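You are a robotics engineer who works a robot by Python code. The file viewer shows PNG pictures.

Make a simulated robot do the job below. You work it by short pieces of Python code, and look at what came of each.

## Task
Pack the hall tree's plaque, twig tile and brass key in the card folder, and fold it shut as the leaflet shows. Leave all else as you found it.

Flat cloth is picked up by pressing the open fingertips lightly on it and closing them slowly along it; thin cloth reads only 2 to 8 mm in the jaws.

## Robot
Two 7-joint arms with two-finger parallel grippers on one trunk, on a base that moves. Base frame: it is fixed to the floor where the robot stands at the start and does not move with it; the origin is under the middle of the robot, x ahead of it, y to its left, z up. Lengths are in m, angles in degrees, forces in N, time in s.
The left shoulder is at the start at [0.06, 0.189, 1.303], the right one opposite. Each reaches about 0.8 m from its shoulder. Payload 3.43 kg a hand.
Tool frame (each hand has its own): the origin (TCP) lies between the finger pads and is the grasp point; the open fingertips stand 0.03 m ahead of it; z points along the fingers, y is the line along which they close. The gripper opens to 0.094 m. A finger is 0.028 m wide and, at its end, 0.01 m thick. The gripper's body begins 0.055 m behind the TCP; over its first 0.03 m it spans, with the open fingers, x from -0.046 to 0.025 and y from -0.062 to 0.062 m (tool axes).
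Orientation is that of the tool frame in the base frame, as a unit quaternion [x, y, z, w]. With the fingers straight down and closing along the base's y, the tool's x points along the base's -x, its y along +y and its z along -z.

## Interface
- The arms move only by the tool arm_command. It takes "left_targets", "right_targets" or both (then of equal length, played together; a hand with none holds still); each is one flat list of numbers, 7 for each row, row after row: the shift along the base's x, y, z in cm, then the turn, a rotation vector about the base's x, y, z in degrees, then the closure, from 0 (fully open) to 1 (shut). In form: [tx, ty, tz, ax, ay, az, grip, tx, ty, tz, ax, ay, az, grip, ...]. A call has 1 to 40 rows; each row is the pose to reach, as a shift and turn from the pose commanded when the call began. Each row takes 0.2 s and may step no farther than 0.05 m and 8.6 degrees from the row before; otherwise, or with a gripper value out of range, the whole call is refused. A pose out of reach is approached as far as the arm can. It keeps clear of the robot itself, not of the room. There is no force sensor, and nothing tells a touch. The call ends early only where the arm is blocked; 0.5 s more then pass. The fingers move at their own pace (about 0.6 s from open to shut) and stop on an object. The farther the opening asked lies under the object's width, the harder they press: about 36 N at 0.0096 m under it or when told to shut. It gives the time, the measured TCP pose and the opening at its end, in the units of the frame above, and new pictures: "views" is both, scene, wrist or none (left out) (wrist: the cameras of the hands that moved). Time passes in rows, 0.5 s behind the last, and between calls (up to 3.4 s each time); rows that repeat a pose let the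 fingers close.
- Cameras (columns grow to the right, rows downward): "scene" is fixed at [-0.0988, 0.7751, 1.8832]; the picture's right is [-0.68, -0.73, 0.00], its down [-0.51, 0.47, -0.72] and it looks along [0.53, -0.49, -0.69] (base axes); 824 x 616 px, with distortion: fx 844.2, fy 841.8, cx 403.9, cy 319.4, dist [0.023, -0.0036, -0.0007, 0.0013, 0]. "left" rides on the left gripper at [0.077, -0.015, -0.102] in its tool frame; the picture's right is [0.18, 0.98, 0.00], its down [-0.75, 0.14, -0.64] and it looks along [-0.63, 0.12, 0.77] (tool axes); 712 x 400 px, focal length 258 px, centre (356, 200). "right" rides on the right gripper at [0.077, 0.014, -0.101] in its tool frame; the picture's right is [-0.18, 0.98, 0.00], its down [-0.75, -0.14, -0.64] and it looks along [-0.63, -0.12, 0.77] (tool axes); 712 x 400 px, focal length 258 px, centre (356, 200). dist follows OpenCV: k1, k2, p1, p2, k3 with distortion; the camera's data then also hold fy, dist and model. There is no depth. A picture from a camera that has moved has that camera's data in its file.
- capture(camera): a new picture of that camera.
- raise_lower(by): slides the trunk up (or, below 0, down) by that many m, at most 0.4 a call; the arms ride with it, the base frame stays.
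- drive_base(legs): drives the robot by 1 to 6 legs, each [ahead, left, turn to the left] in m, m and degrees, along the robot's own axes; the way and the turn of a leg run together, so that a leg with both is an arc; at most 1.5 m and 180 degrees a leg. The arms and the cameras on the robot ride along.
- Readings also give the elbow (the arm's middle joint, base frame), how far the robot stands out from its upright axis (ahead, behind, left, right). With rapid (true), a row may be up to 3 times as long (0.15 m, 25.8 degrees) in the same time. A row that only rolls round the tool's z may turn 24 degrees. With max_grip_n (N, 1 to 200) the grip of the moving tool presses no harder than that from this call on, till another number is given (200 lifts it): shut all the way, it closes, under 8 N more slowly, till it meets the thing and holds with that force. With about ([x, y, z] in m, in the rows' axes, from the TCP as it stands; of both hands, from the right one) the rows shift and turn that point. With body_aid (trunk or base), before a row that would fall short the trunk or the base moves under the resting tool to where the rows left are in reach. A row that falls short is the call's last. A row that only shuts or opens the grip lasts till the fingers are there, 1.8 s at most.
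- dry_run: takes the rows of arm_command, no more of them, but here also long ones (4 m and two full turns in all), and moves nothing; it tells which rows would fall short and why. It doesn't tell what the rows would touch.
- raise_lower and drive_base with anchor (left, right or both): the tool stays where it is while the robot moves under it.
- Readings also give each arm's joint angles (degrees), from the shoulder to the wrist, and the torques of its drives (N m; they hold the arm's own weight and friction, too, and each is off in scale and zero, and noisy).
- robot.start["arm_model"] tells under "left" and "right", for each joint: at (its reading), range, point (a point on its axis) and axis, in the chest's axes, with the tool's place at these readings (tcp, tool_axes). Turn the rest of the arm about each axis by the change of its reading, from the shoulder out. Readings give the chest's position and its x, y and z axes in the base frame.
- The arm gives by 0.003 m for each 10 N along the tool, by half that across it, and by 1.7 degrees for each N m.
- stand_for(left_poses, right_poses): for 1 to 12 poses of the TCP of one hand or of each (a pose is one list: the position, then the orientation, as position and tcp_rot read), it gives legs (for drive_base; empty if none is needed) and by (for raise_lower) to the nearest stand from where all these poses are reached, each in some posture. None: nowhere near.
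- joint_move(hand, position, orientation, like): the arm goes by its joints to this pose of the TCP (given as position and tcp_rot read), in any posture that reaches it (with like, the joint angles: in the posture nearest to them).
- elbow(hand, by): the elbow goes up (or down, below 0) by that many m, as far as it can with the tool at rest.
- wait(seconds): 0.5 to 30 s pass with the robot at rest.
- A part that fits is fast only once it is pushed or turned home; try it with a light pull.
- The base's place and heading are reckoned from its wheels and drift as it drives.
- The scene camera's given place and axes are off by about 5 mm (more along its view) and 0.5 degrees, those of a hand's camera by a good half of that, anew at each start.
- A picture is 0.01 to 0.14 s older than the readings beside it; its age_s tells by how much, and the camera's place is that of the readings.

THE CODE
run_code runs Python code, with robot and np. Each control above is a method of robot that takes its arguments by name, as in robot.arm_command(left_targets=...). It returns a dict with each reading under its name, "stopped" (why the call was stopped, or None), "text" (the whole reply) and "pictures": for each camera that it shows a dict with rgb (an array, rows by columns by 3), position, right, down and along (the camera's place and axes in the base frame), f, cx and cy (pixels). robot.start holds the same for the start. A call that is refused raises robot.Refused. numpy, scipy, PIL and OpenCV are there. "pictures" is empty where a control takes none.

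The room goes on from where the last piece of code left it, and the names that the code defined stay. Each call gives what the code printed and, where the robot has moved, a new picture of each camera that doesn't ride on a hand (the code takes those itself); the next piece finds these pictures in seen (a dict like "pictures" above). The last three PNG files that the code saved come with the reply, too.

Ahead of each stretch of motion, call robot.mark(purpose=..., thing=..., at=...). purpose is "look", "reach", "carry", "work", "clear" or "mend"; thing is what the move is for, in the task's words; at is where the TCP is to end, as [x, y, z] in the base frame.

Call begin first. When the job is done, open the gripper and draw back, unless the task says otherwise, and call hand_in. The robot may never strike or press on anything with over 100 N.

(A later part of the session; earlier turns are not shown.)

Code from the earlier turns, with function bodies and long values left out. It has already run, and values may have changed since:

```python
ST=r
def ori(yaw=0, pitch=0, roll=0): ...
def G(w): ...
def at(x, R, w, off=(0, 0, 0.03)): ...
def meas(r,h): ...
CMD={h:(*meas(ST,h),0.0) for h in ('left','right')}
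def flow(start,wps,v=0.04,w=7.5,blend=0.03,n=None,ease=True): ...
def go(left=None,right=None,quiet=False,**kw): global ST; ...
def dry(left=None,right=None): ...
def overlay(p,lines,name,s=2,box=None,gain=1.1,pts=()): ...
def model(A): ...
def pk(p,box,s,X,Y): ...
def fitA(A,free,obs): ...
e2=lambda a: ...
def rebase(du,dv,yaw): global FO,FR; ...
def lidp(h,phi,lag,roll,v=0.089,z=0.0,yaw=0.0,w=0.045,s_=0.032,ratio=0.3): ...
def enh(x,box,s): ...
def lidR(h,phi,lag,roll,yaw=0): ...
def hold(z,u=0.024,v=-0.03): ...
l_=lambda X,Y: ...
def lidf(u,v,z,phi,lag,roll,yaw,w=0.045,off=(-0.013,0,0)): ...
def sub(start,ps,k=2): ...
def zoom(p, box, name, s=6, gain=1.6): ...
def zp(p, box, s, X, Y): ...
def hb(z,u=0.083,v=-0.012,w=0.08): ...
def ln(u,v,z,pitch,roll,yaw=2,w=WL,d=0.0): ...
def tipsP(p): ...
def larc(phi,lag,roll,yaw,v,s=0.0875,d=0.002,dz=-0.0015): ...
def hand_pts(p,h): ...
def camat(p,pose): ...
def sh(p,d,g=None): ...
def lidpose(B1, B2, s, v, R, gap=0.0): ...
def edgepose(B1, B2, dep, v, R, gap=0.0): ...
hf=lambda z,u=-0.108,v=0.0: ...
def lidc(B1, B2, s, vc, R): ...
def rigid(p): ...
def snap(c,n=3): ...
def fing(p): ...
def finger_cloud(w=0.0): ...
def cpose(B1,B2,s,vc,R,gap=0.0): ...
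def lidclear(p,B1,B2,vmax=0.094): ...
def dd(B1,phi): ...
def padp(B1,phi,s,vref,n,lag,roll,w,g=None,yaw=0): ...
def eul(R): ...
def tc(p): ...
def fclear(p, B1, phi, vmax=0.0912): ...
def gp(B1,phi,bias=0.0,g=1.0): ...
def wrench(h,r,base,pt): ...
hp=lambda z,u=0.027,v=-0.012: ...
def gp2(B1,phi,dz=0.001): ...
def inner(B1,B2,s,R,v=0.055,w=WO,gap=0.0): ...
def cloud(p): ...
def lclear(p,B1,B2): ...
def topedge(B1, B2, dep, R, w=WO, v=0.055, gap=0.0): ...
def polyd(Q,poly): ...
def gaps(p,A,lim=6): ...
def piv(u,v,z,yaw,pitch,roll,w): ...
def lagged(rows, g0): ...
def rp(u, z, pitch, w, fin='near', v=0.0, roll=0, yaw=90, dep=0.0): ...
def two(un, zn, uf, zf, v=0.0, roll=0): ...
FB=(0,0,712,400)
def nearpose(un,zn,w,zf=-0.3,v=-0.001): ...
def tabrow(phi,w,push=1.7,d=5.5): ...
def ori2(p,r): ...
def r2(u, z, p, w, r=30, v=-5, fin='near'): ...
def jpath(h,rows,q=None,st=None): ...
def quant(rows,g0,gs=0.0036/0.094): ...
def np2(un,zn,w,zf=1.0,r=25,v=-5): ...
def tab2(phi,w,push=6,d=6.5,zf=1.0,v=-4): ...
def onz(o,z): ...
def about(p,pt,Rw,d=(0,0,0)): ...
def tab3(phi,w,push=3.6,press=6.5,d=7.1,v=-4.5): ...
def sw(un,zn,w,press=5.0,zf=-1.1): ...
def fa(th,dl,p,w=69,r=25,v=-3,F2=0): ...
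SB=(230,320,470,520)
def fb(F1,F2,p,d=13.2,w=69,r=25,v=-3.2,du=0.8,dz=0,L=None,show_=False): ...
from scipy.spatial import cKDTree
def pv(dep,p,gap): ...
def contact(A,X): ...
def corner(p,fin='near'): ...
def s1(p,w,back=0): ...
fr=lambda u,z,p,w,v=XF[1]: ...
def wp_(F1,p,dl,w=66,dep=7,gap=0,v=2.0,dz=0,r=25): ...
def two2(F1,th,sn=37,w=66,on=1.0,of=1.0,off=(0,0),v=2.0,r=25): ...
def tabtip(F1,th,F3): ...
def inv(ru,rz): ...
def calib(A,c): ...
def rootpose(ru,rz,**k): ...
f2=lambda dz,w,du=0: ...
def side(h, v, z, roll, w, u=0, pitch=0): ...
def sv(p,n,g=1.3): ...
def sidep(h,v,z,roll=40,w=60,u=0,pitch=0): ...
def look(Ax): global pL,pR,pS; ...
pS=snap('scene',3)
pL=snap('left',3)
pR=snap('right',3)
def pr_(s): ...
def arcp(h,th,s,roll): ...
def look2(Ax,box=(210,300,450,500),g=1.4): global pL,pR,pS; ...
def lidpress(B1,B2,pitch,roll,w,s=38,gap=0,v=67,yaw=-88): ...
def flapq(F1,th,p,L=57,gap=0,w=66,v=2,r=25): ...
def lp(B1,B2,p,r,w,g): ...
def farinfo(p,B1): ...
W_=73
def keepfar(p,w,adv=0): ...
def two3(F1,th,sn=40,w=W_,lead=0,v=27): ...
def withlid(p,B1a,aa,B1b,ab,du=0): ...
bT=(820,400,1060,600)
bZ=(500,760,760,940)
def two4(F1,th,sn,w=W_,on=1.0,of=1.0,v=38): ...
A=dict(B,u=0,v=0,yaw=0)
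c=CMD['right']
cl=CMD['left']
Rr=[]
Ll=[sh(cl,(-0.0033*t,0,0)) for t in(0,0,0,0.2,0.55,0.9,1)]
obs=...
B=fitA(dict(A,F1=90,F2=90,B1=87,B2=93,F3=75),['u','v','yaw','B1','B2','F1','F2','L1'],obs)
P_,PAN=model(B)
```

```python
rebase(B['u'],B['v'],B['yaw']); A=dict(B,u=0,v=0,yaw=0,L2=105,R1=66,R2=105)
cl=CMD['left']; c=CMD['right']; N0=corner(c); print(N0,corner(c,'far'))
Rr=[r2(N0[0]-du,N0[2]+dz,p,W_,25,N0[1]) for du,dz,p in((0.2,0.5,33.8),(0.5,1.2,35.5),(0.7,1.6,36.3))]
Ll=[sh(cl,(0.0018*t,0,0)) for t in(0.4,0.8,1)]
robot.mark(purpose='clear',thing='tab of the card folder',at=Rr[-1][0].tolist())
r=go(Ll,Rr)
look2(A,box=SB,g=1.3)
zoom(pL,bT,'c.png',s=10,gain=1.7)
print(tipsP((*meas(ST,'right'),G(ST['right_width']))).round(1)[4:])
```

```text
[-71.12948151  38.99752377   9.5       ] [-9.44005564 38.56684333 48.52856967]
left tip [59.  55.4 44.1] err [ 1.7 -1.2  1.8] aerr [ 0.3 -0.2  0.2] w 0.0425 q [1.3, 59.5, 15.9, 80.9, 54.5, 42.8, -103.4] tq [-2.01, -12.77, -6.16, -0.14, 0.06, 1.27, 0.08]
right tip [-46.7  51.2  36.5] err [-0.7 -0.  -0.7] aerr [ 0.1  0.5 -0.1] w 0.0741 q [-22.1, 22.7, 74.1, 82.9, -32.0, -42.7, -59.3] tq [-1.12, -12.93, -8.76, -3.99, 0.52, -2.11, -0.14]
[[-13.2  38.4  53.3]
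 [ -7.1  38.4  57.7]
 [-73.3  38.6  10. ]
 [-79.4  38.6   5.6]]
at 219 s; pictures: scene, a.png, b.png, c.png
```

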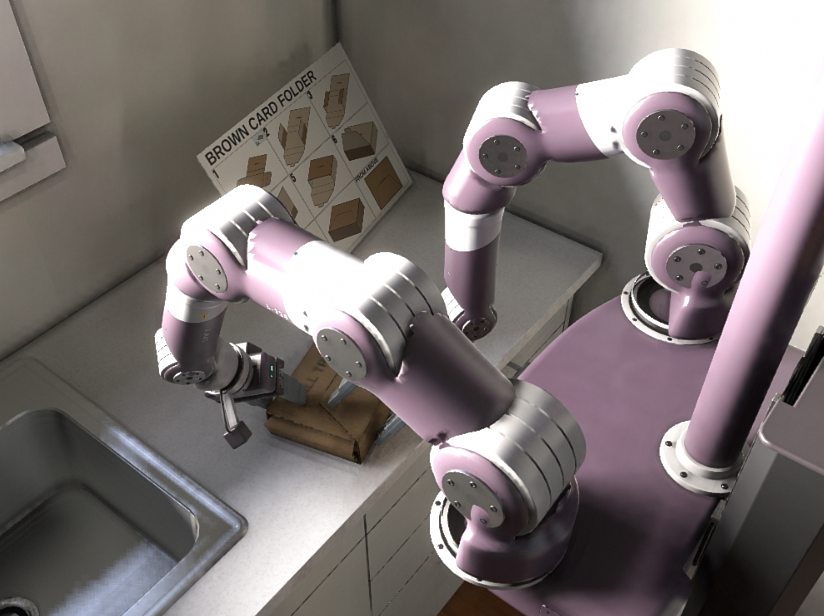

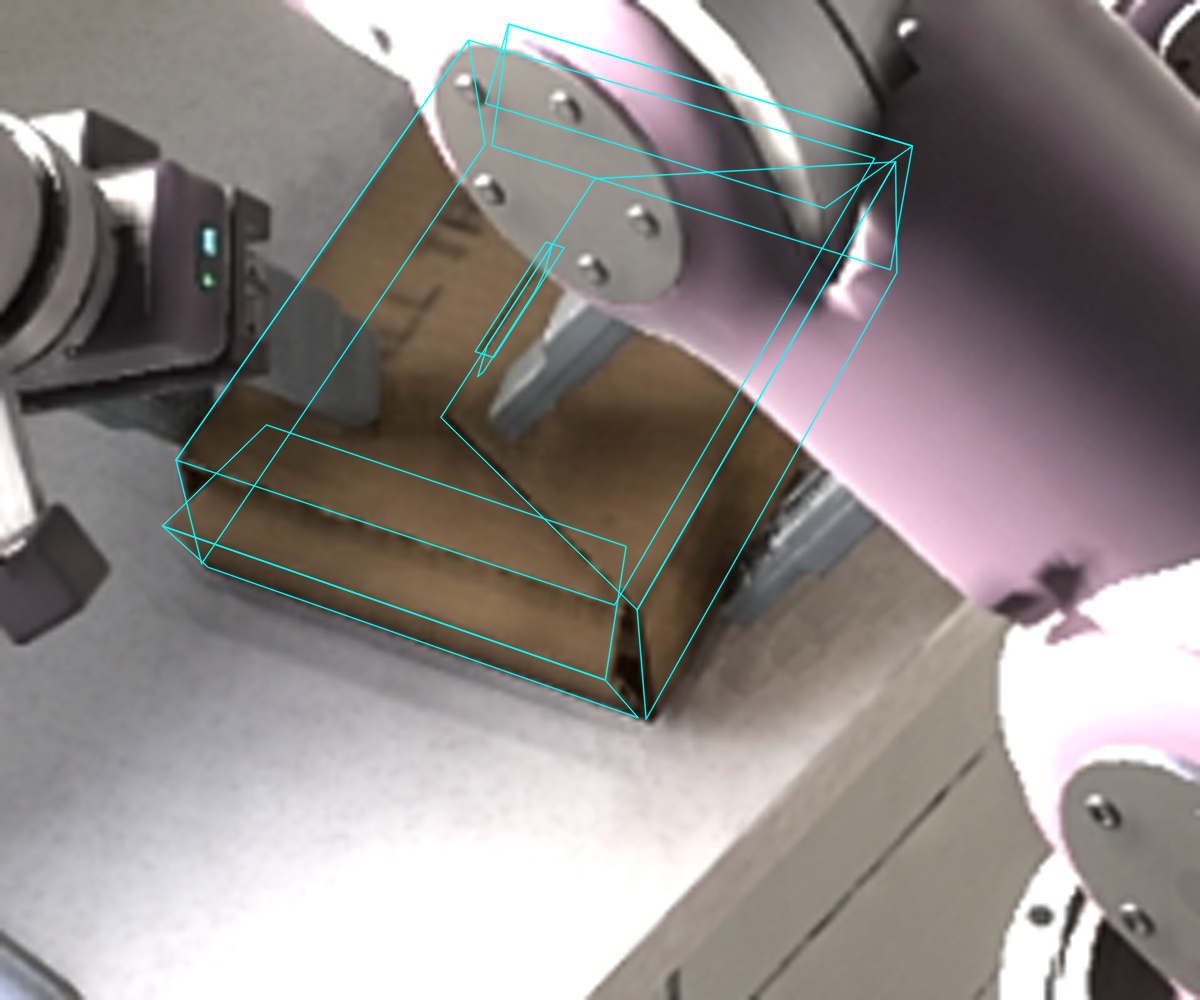

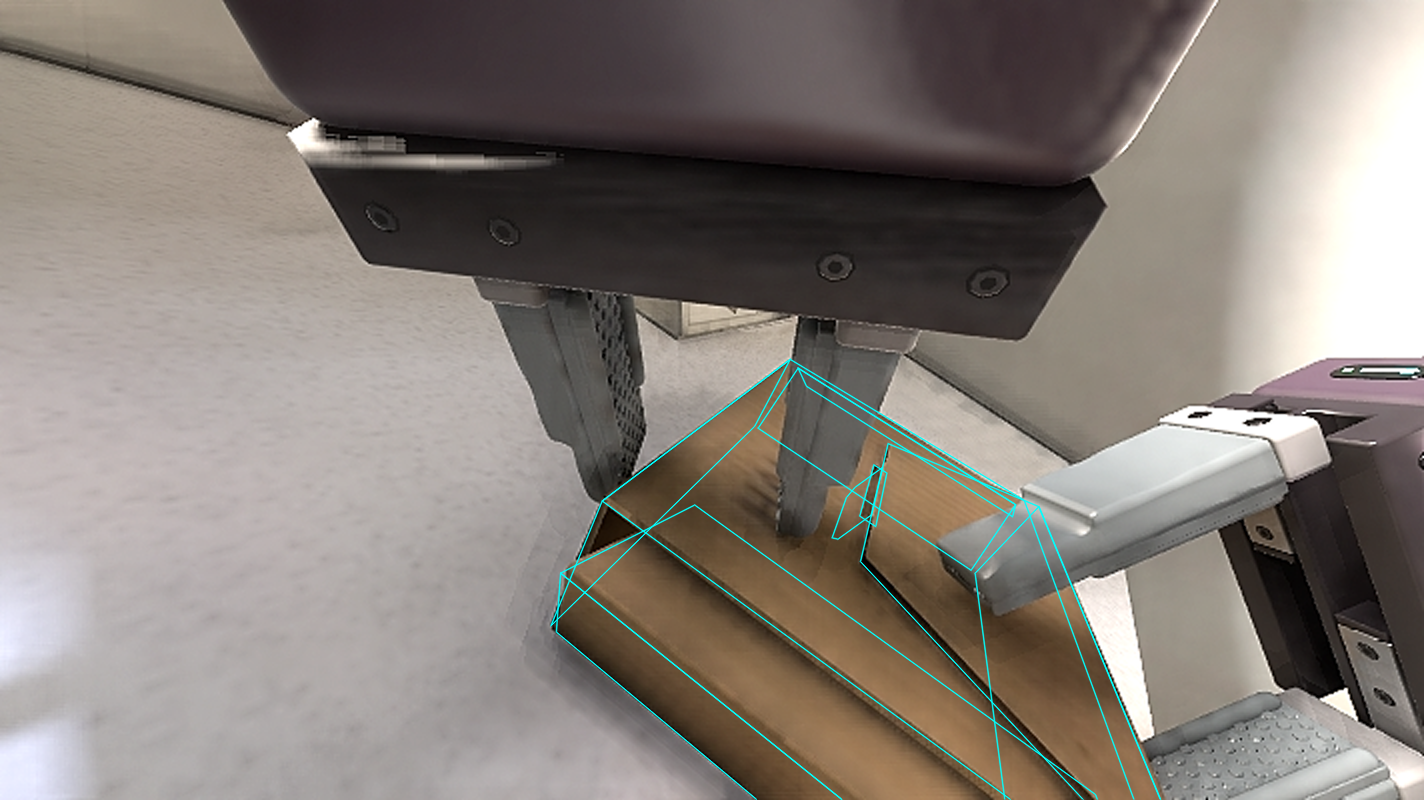

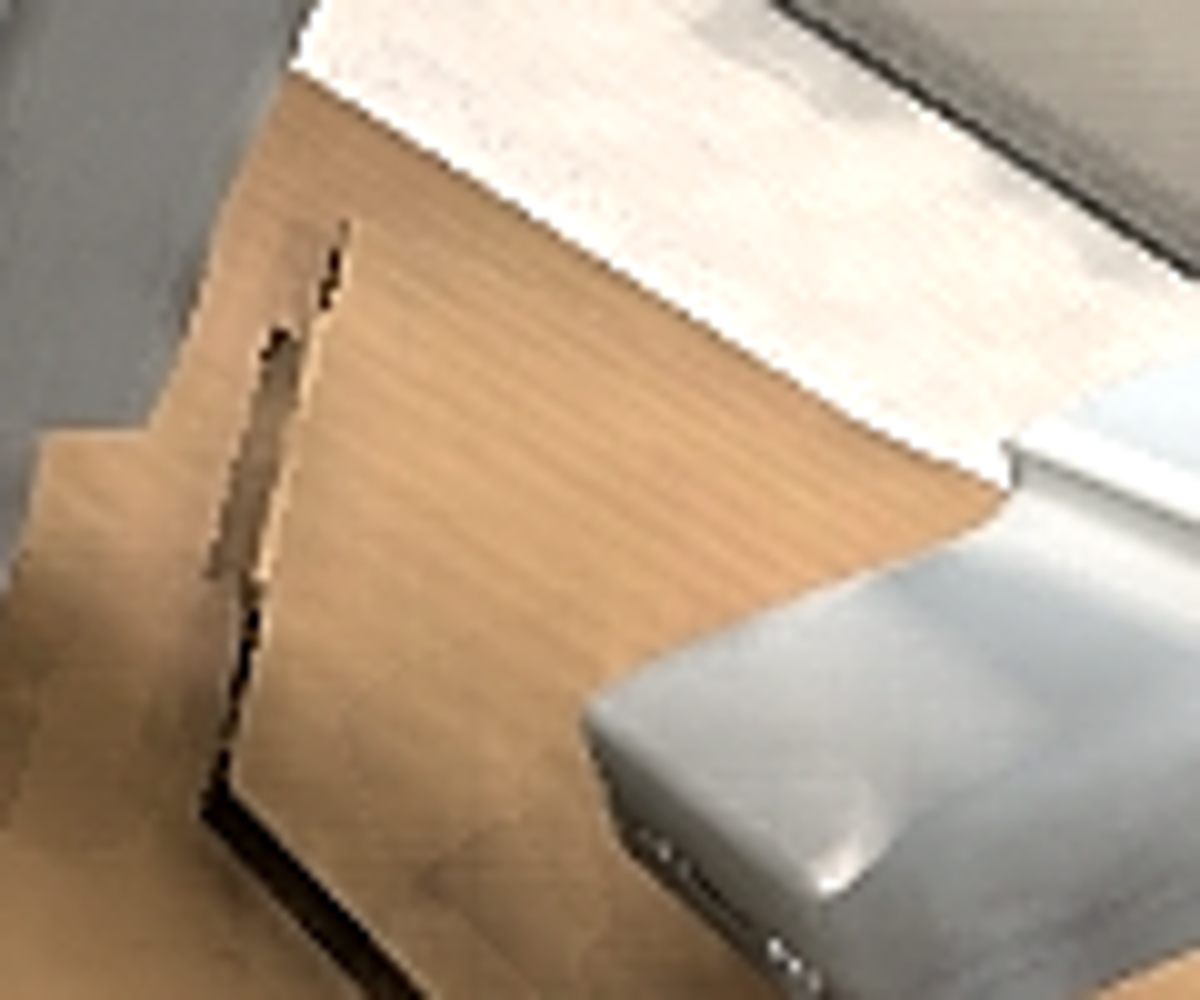

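```python
cl=CMD['left']; c=CMD['right']
UL=[sh(cl,(0.0025,0,0.0015)),sh(cl,(0.006,0.002,0.009))]
WLp=[sh(cl,(0.008,0.012,0.032)),sidep('left',124,72,38,58,u=28,pitch=-3),sidep('left',124,42,40,u=4),sidep('left',116,30)]
Ll=quant(UL+flow(UL[-1],WLp,v=0.028,w=7,blend=0.02),cl[2])
for p in Ll: print(tc(p),round(94*(1-p[2])),gaps(p,A,9),round(cKDTree(cloud(c)[1]).query(cloud(p)[1])[0].min()*1000))
Rr=lagged([keepfar(c,79)],c[2]); print(corner(Rr[-1]),gaps(Rr[-1],A,9))
dry(Ll,Rr);
```

```text
[59.6 56.5 43.8] 42 {'L2-': 5.6, 'B1+': -0.1, 'B2+': 2.7, 'B2-': -0.7, 'zmin': 27.8} 40
[63.1 58.5 51.3] 42 {'B1+': 3.0, 'B2+': 4.3, 'B2-': 6.9, 'zmin': 35.3} 43
[64.  63.  61.6] 42 {'B1+': 4.6, 'B2+': 4.6, 'zmin': 45.6} 45
[59.5 78.4 72. ] 42 {'zmin': 56.7} 47
[51.5 93.  70.2] 48 {'zmin': 55.3} 43
[ 43.5 107.4  67.8] 48 {'zmin': 54.6} 43
[ 35.3 121.7  65.4] 55 {'zmin': 53.6} 50
[ 22.7 133.2  56.2] 55 {'zmin': 46.5} 60
[  9.2 134.   39.5] 60 {'zmin': 30.6} 62
[  1.8 130.   26.7] 60 {'zmin': 18.1} 63
[  0.  126.3  21.3] 60 {'L1+': 8.8, 'L1-': 8.8, 'zmin': 12.6} 63
[-76.6650512   38.99752377   7.54792093] {'B2-': 6.9, 'F1+': 4.9, 'F2-': 5.2, 'zmin': 3.1}
every row is in reach
at 219 s; pictures: scene
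```

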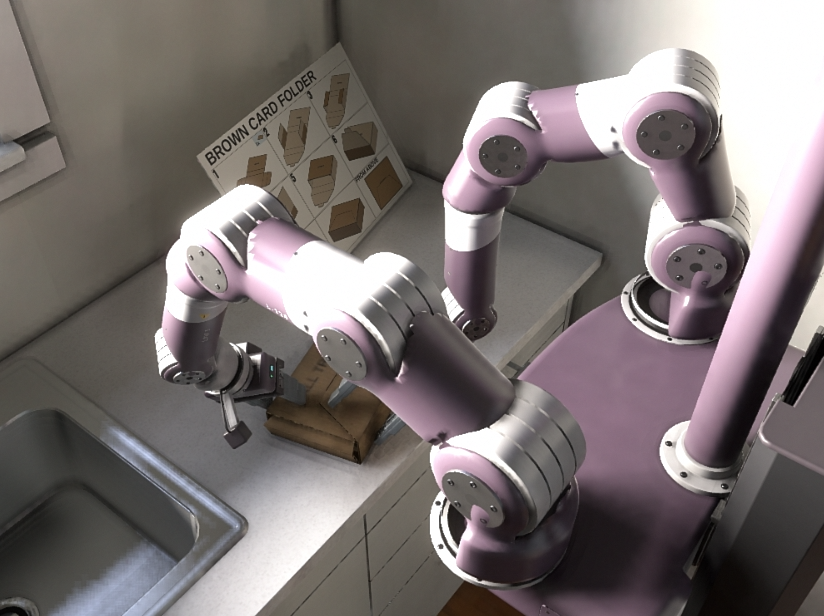

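```python
Rr=[sh(c,(-0.0025,0,0)),sh(c,(-0.005,0,0))]
robot.mark(purpose='reach',thing='left side wall of the card folder',at=Ll[-1][0].tolist())
r=go(Ll,Rr)
look2(A,box=SB,g=1.3)
zoom(pL,(440,290,980,570),'b.png',s=5,gain=1.8); overlay(pR,[],'c.png',s=2,gain=1.3)
print(tipsP((*meas(ST,'right'),G(ST['right_width']))).round(1)[4:])
```

```text
left tip [  0.4 126.6  23.4] err [0.4 0.4 2. ] aerr [-0.4  0.  -0. ] w 0.0599 q [14.1, 42.6, 45.6, 87.6, 86.5, 40.4, -173.8] tq [-0.22, -12.25, -7.18, -0.03, -0.03, 0.6, 0.09]
right tip [-50.9  51.3  38.4] err [-0.1  0.1  1.1] aerr [ 0.2  0.1 -0.1] w 0.0737 q [-22.2, 21.7, 74.0, 84.4, -31.5, -43.4, -59.8] tq [-0.96, -9.19, -6.23, -1.72, 0.17, -0.93, -0.07]
[[-17.7  38.5  55.3]
 [-11.6  38.5  59.7]
 [-77.2  38.8  11.8]
 [-83.2  38.9   7.4]]
at 221 s; pictures: scene, a.png, b.png, c.png
```

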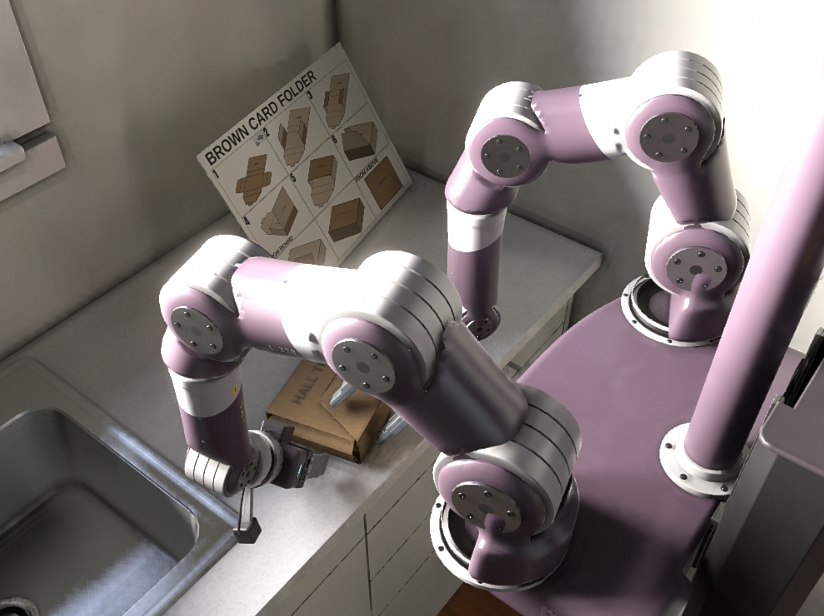

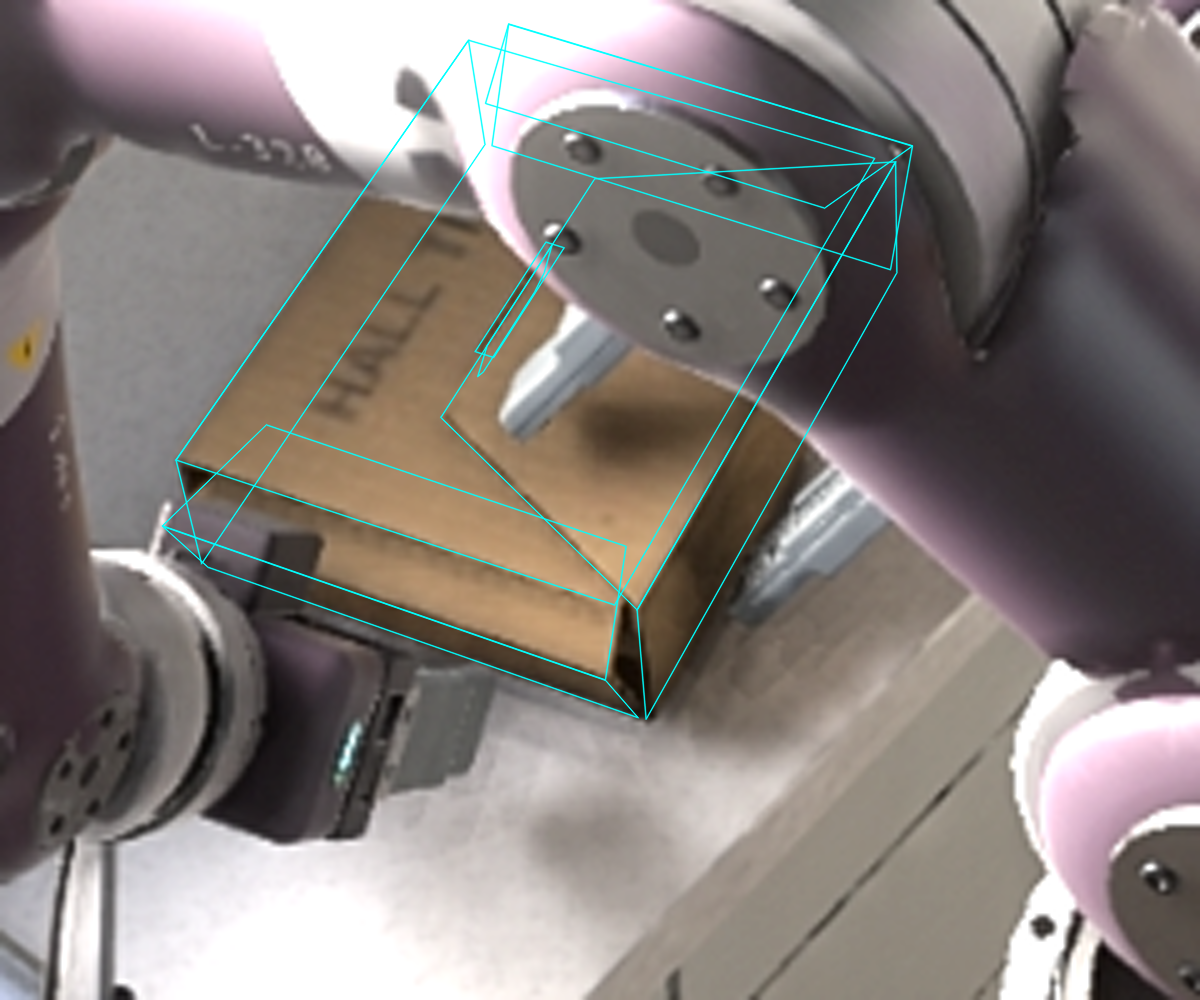

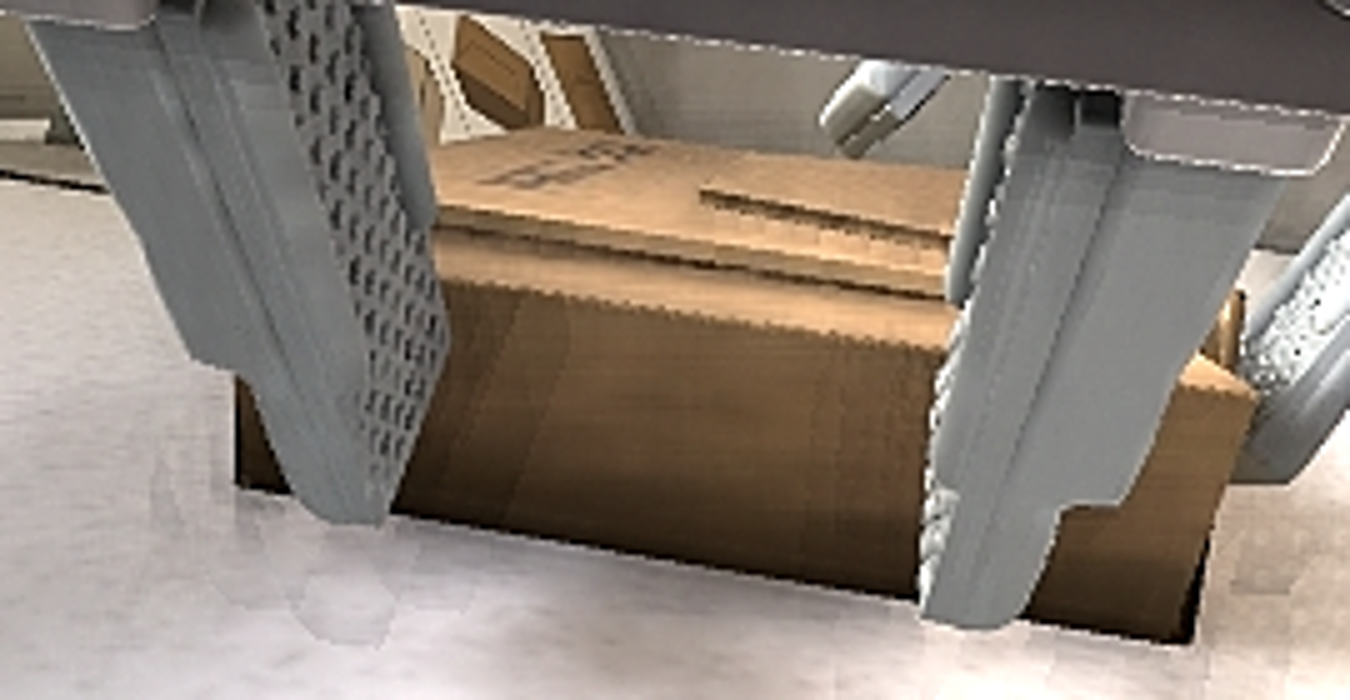

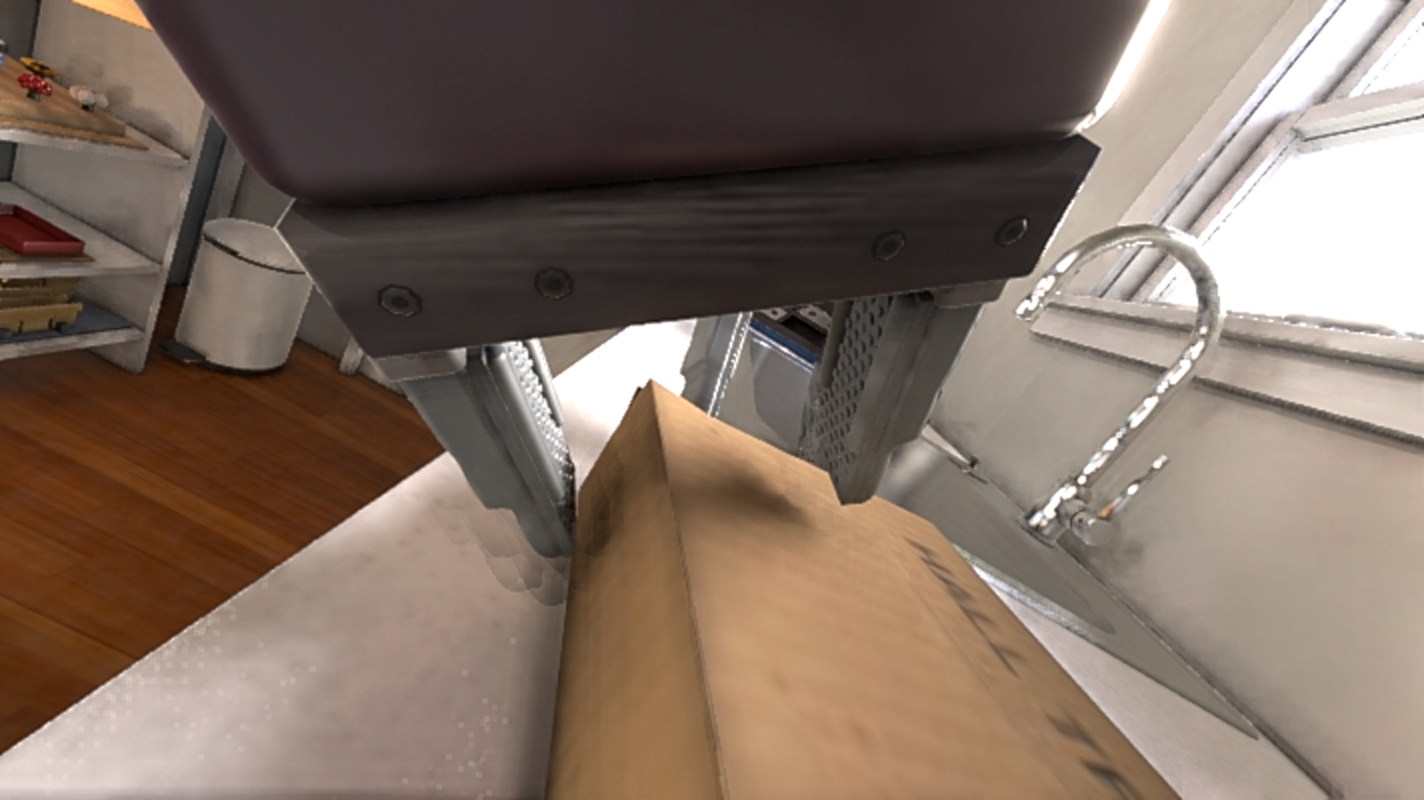

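```python
c=CMD['right']
def catchp(v,z,roll=23,w=66,u=-20,yaw=0,pitch=0): return at((u/1000,-v/1000,z/1000),ori(yaw,pitch,roll),w/1000,off=(0,-w/2000,0.03))
def cen(u,v,z,yaw,pitch,roll,w): return at((u/1000,v/1000,z/1000),ori(yaw,pitch,roll),w/1000)
WRp=[sh(c,(-0.008,-0.006,0.03)),cen(-45,5,92,75,20,27,70),cen(-25,-75,80,22,4,25,66),catchp(119,50),catchp(115,27)]
Rr=quant(flow(c,WRp,v=0.032,w=8,blend=0.025),c[2])
for p in Rr: print(tc(p),eul(p[1]),round(94*(1-p[2])),gaps(p,A,12))
jpath('right',Rr+[catchp(96,26)])
PL_=[sidep('left',v,z) for v,z in((112,30),(107,30),(104,30),(101,30.5),(98,31),(96,31))]
dry([CMD['left']]*len(Rr)+PL_,Rr+[catchp(v,26.3) for v in(110,105.5,102.5,100,97.5,95.5)]);
```

```text
[-54.7  48.3  51.9] [107.  32.  30.] 73 {'F1+': 9.1, 'zmin': 21.2}
[-55.4  37.5  70. ] [101.  30.  29.] 73 {'zmin': 41.9}
[-52.7  27.8  77.4] [93. 27. 28.] 73 {'zmin': 52.7}
[-49.6  18.4  82.9] [86. 24. 27.] 73 {'zmin': 61.9}
[-46.5   8.6  86.7] [78. 22. 26.] 73 {'zmin': 69.7}
[-43.5  -1.8  88.6] [71. 19. 26.] 73 {'zmin': 75.8}
[-40.6 -12.6  88.7] [63. 17. 25.] 66 {'zmin': 80.2}
[-37.7 -23.9  87.2] [56. 15. 25.] 66 {'zmin': 79.1}
[-35.  -35.2  85.4] [48. 12. 24.] 66 {'zmin': 74.6}
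[-32.2 -46.3  83.8] [41. 10. 24.] 66 {'zmin': 70.5}
[-29.5 -57.2  82.2] [34.  8. 24.] 66 {'zmin': 66.9}
[-26.9 -67.1  79.9] [26.  6. 24.] 66 {'zmin': 63.2}
[-24.6 -75.3  76.6] [19.  4. 24.] 66 {'zmin': 59.3}
[-22.6 -81.5  71.8] [11.  2. 24.] 66 {'zmin': 54.6}
[-20.9 -85.9  64.1] [ 4.  1. 23.] 66 {'zmin': 47.8}
[-20.  -86.2  49. ] [ 0. -0. 23.] 66 {'R1-': 6.9, 'R2-': 6.9, 'zmin': 33.3}
[-20.  -84.6  39.9] [ 0. -0. 23.] 66 {'R1-': 8.9, 'R2-': 8.9, 'B2+': 5.0, 'F2+': 3.5, 'zmin': 24.3}
[-54.7  48.3  51.9] 0.0 [-22.  19.  74.  87. -32. -43. -60.]
[-55.4  37.5  70. ] 0.0 [-20.  16.  69.  93. -37. -39. -51.]
[-52.7  27.8  77.4] 0.0 [-18.  17.  63.  96. -43. -35. -39.]
[-49.6  18.4  82.9] 0.0 [-16.  20.  56.  98. -51. -32. -27.]
[-46.5   8.6  86.7] 0.0 [-14.  23.  49. 101. -59. -30. -14.]
[-43.5  -1.8  88.6] 0.0 [-12.  27.  42. 104. -67. -28.  -1.]
[-40.6 -12.6  88.7] 0.0 [-10.  31.  35. 106. -74. -27.  12.]
[-37.7 -23.9  87.2] 0.0 [ -9.  35.  28. 107. -83. -25.  26.]
[-35.  -35.2  85.4] 0.0 [ -7.  40.  21. 108. -92. -25.  41.]
[-32.2 -46.3  83.8] 0.0 [  -6.   44.   15.  109. -102.  -26.   57.]
[-29.5 -57.2  82.2] 0.0 [  -4.   47.   11.  108. -112.  -27.   72.]
[-26.9 -67.1  79.9] 0.0 [  -3.   50.    7.  106. -121.  -29.   86.]
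[-24.6 -75.3  76.6] 0.0 [  -2.   53.    5.  105. -127.  -31.   99.]
[-22.6 -81.5  71.8] 0.0 [  -2.   55.    3.  103. -132.  -32.  111.]
[-20.9 -85.9  64.1] 0.0 [  -2.   57.    2.  101. -135.  -33.  122.]
[-20.  -86.2  49. ] 0.0 [  -2.   60.    2.   99. -136.  -33.  126.]
[-20.  -84.6  39.9] 0.0 [  -2.   61.    2.   98. -135.  -32.  125.]
[-20.  -65.6  38.9] 0.0 [  -5.   61.    3.   99. -132.  -31.  125.]
every row is in reach
at 221 s; pictures: scene
```

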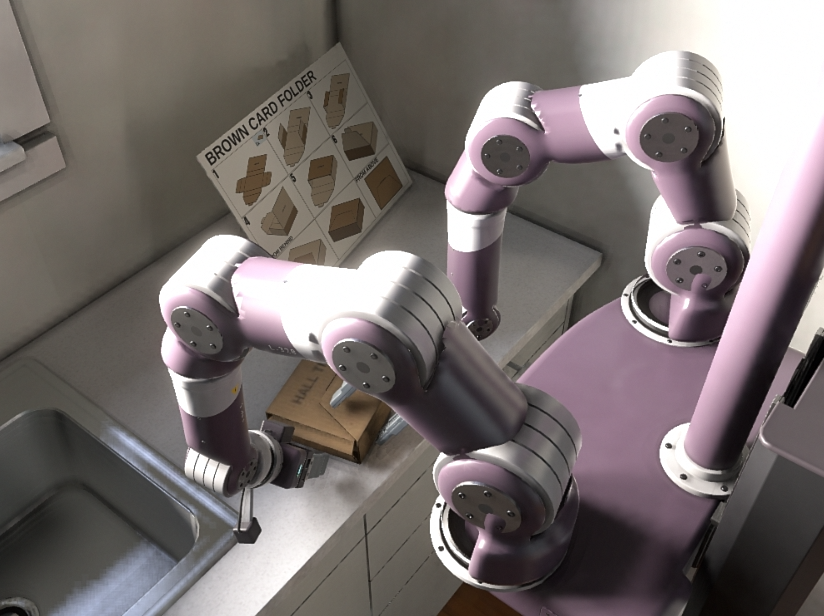

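```python
WRp=[sh(c,(-0.008,-0.006,0.03)),cen(-45,5,88,75,20,27,70),cen(-25,-80,78,22,4,25,66),catchp(125,48),catchp(119,27)]
Rr=quant(flow(c,WRp,v=0.034,w=8.3,blend=0.025),c[2])
print([gaps(p,dict(A,R1=57,R2=112),7) for p in Rr])
robot.mark(purpose='reach',thing='right side wall of the card folder',at=Rr[-1][0].tolist())
r=go(right=Rr)
look2(A,box=SB,g=1.3)
```

```text
[{'zmin': 21.4}, {'zmin': 41.2}, {'zmin': 51.1}, {'zmin': 59.3}, {'zmin': 66.5}, {'zmin': 72.3}, {'zmin': 76.8}, {'zmin': 75.8}, {'zmin': 71.6}, {'zmin': 67.9}, {'zmin': 64.5}, {'zmin': 61.2}, {'zmin': 57.4}, {'zmin': 52.8}, {'zmin': 46.4}, {'R1-': 6.0, 'R2-': 6.0, 'zmin': 33.3}, {'R1-': 5.9, 'R2-': 5.9, 'B2+': 5.0, 'F2+': 3.5, 'zmin': 24.3}]
left tip [  0.4 126.4  23.4] err [0.4 0.2 2. ] aerr [-0.4  0.  -0. ] w 0.0599 q [14.2, 42.5, 45.7, 87.8, 86.6, 40.4, -173.9] tq [-0.8, -11.79, -6.43, -0.43, 0.07, 0.69, 0.05]
right tip [-20.3 -88.9  40.9] err [-0.4 -0.2  1. ] aerr [-0.2 -0.2  0. ] w 0.0667 q [-1.1, 61.5, 0.6, 99.6, -134.8, -32.3, 124.0] tq [-1.22, -15.0, -6.82, -2.07, 0.4, -0.4, -0.1]
at 225 s; pictures: scene, a.png, b.png, c.png
```

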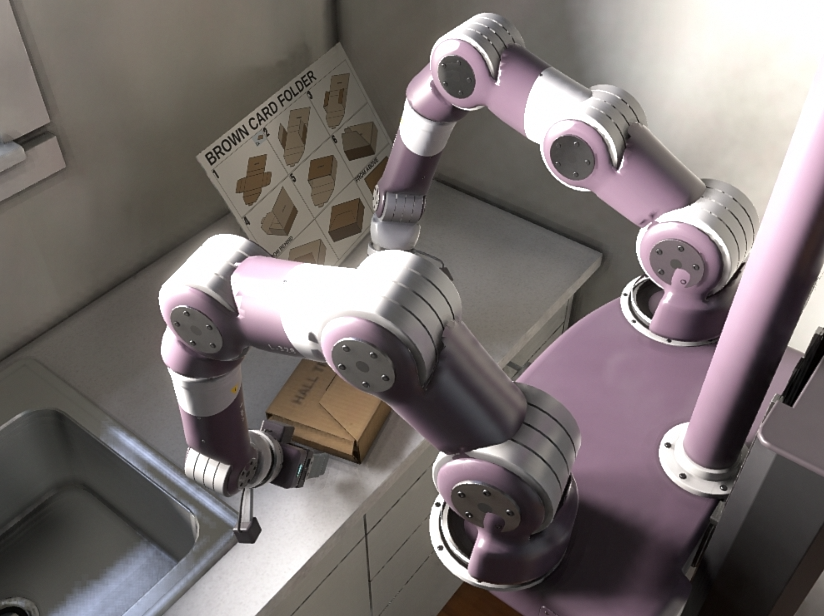

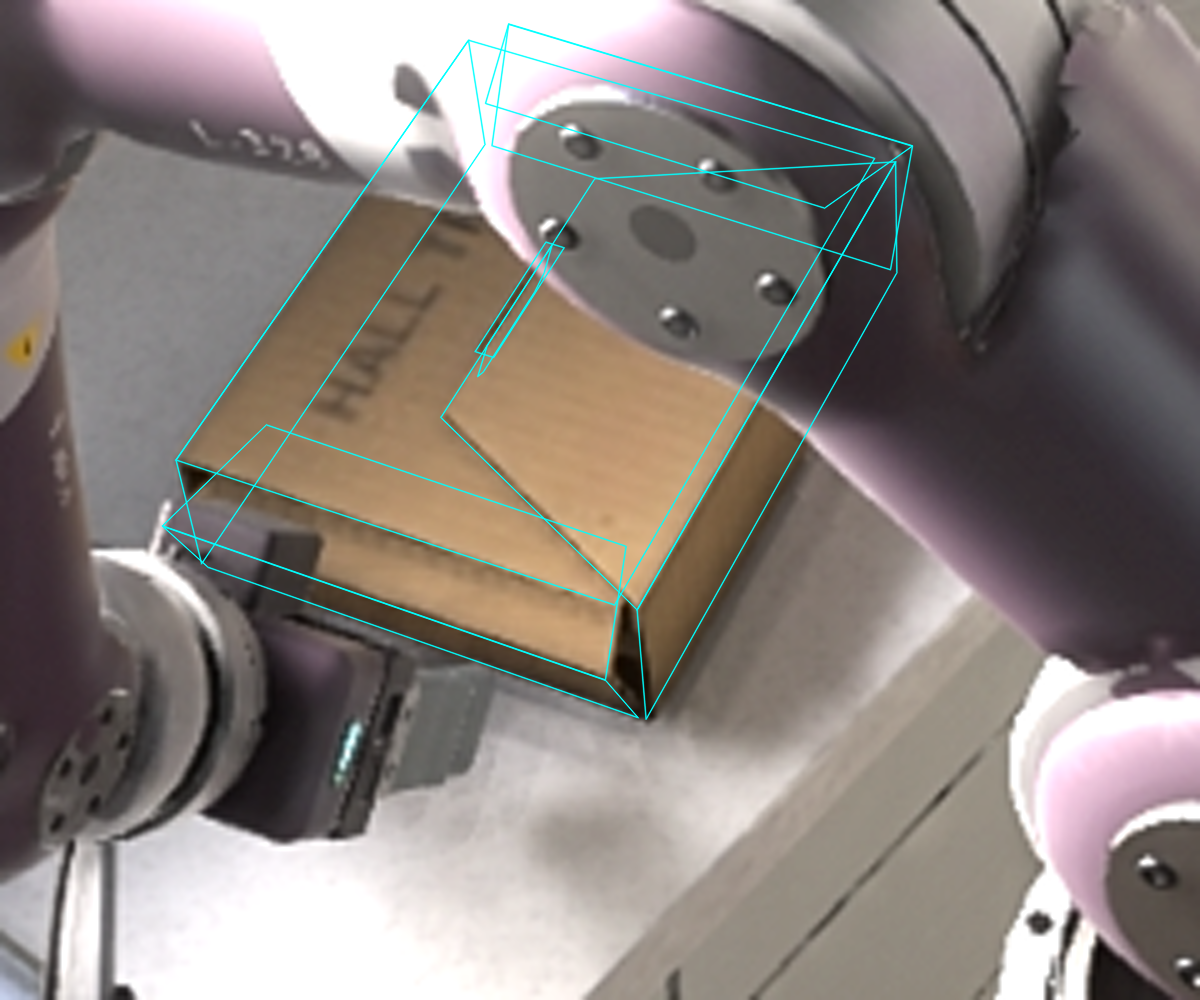

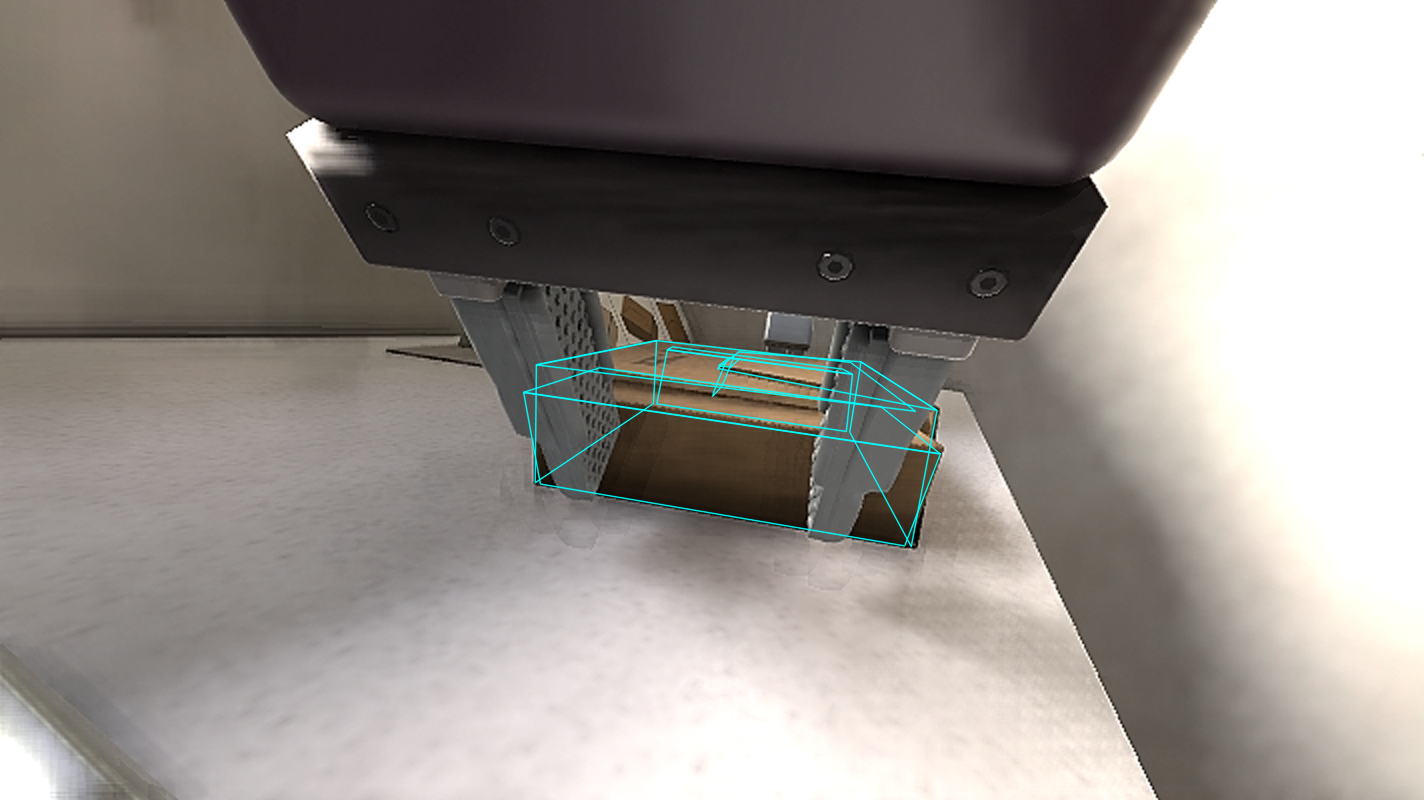

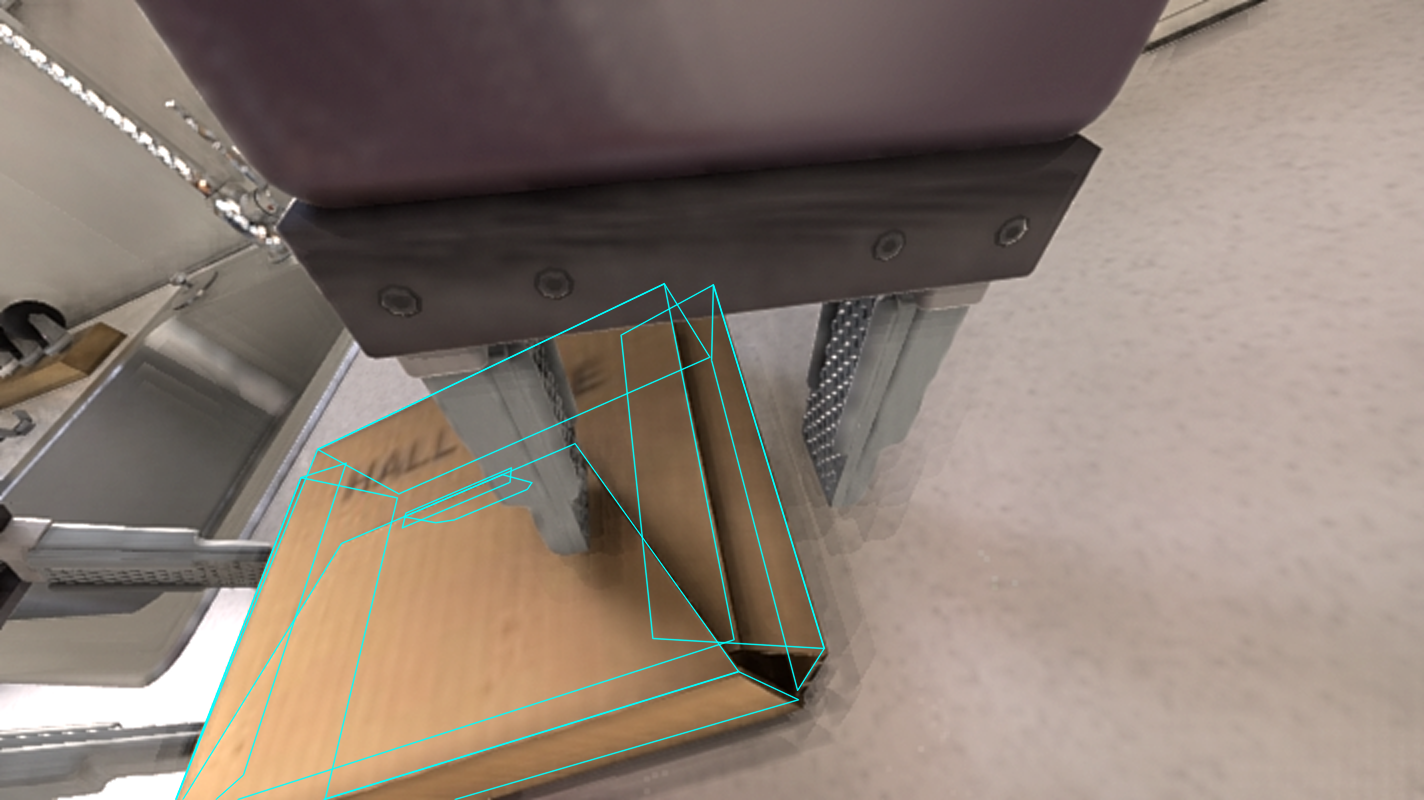

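```python
Ll=[sidep('left',v,z) for v,z in((112,29.5),(107,29),(104,29),(101,29),(98.5,29.5),(96.5,29.5))]
Rr=[catchp(v,z) for v,z in((113,25.5),(106.5,24.8),(103,24.8),(100,25),(97.5,25.3),(95.6,25.4))]
robot.mark(purpose='work',thing='side walls of the card folder',at=Rr[-1][0].tolist())
r=go(Ll,Rr)
look2(dict(A,L1=84,R1=84,L2=93,R2=93),box=SB,g=1.3)
```

```text
left tip [ -0.3 105.7  21.9] err [-0.3 -1.   1. ] aerr [-0.4  0.  -0. ] w 0.0599 q [10.6, 36.1, 59.9, 75.6, 84.9, 40.3, -167.0] tq [0.0, -11.56, -7.31, -0.58, 0.21, 0.72, 0.02]
right tip [-20.1 -64.6  38. ] err [-0.2  0.7 -0.3] aerr [-0.2 -0.2  0. ] w 0.0668 q [-4.4, 63.0, -1.6, 102.0, -130.7, -30.3, 122.9] tq [-1.75, -15.38, -6.56, -1.69, 0.38, -0.67, -0.08]
at 227 s; pictures: scene, a.png, b.png, c.png
```

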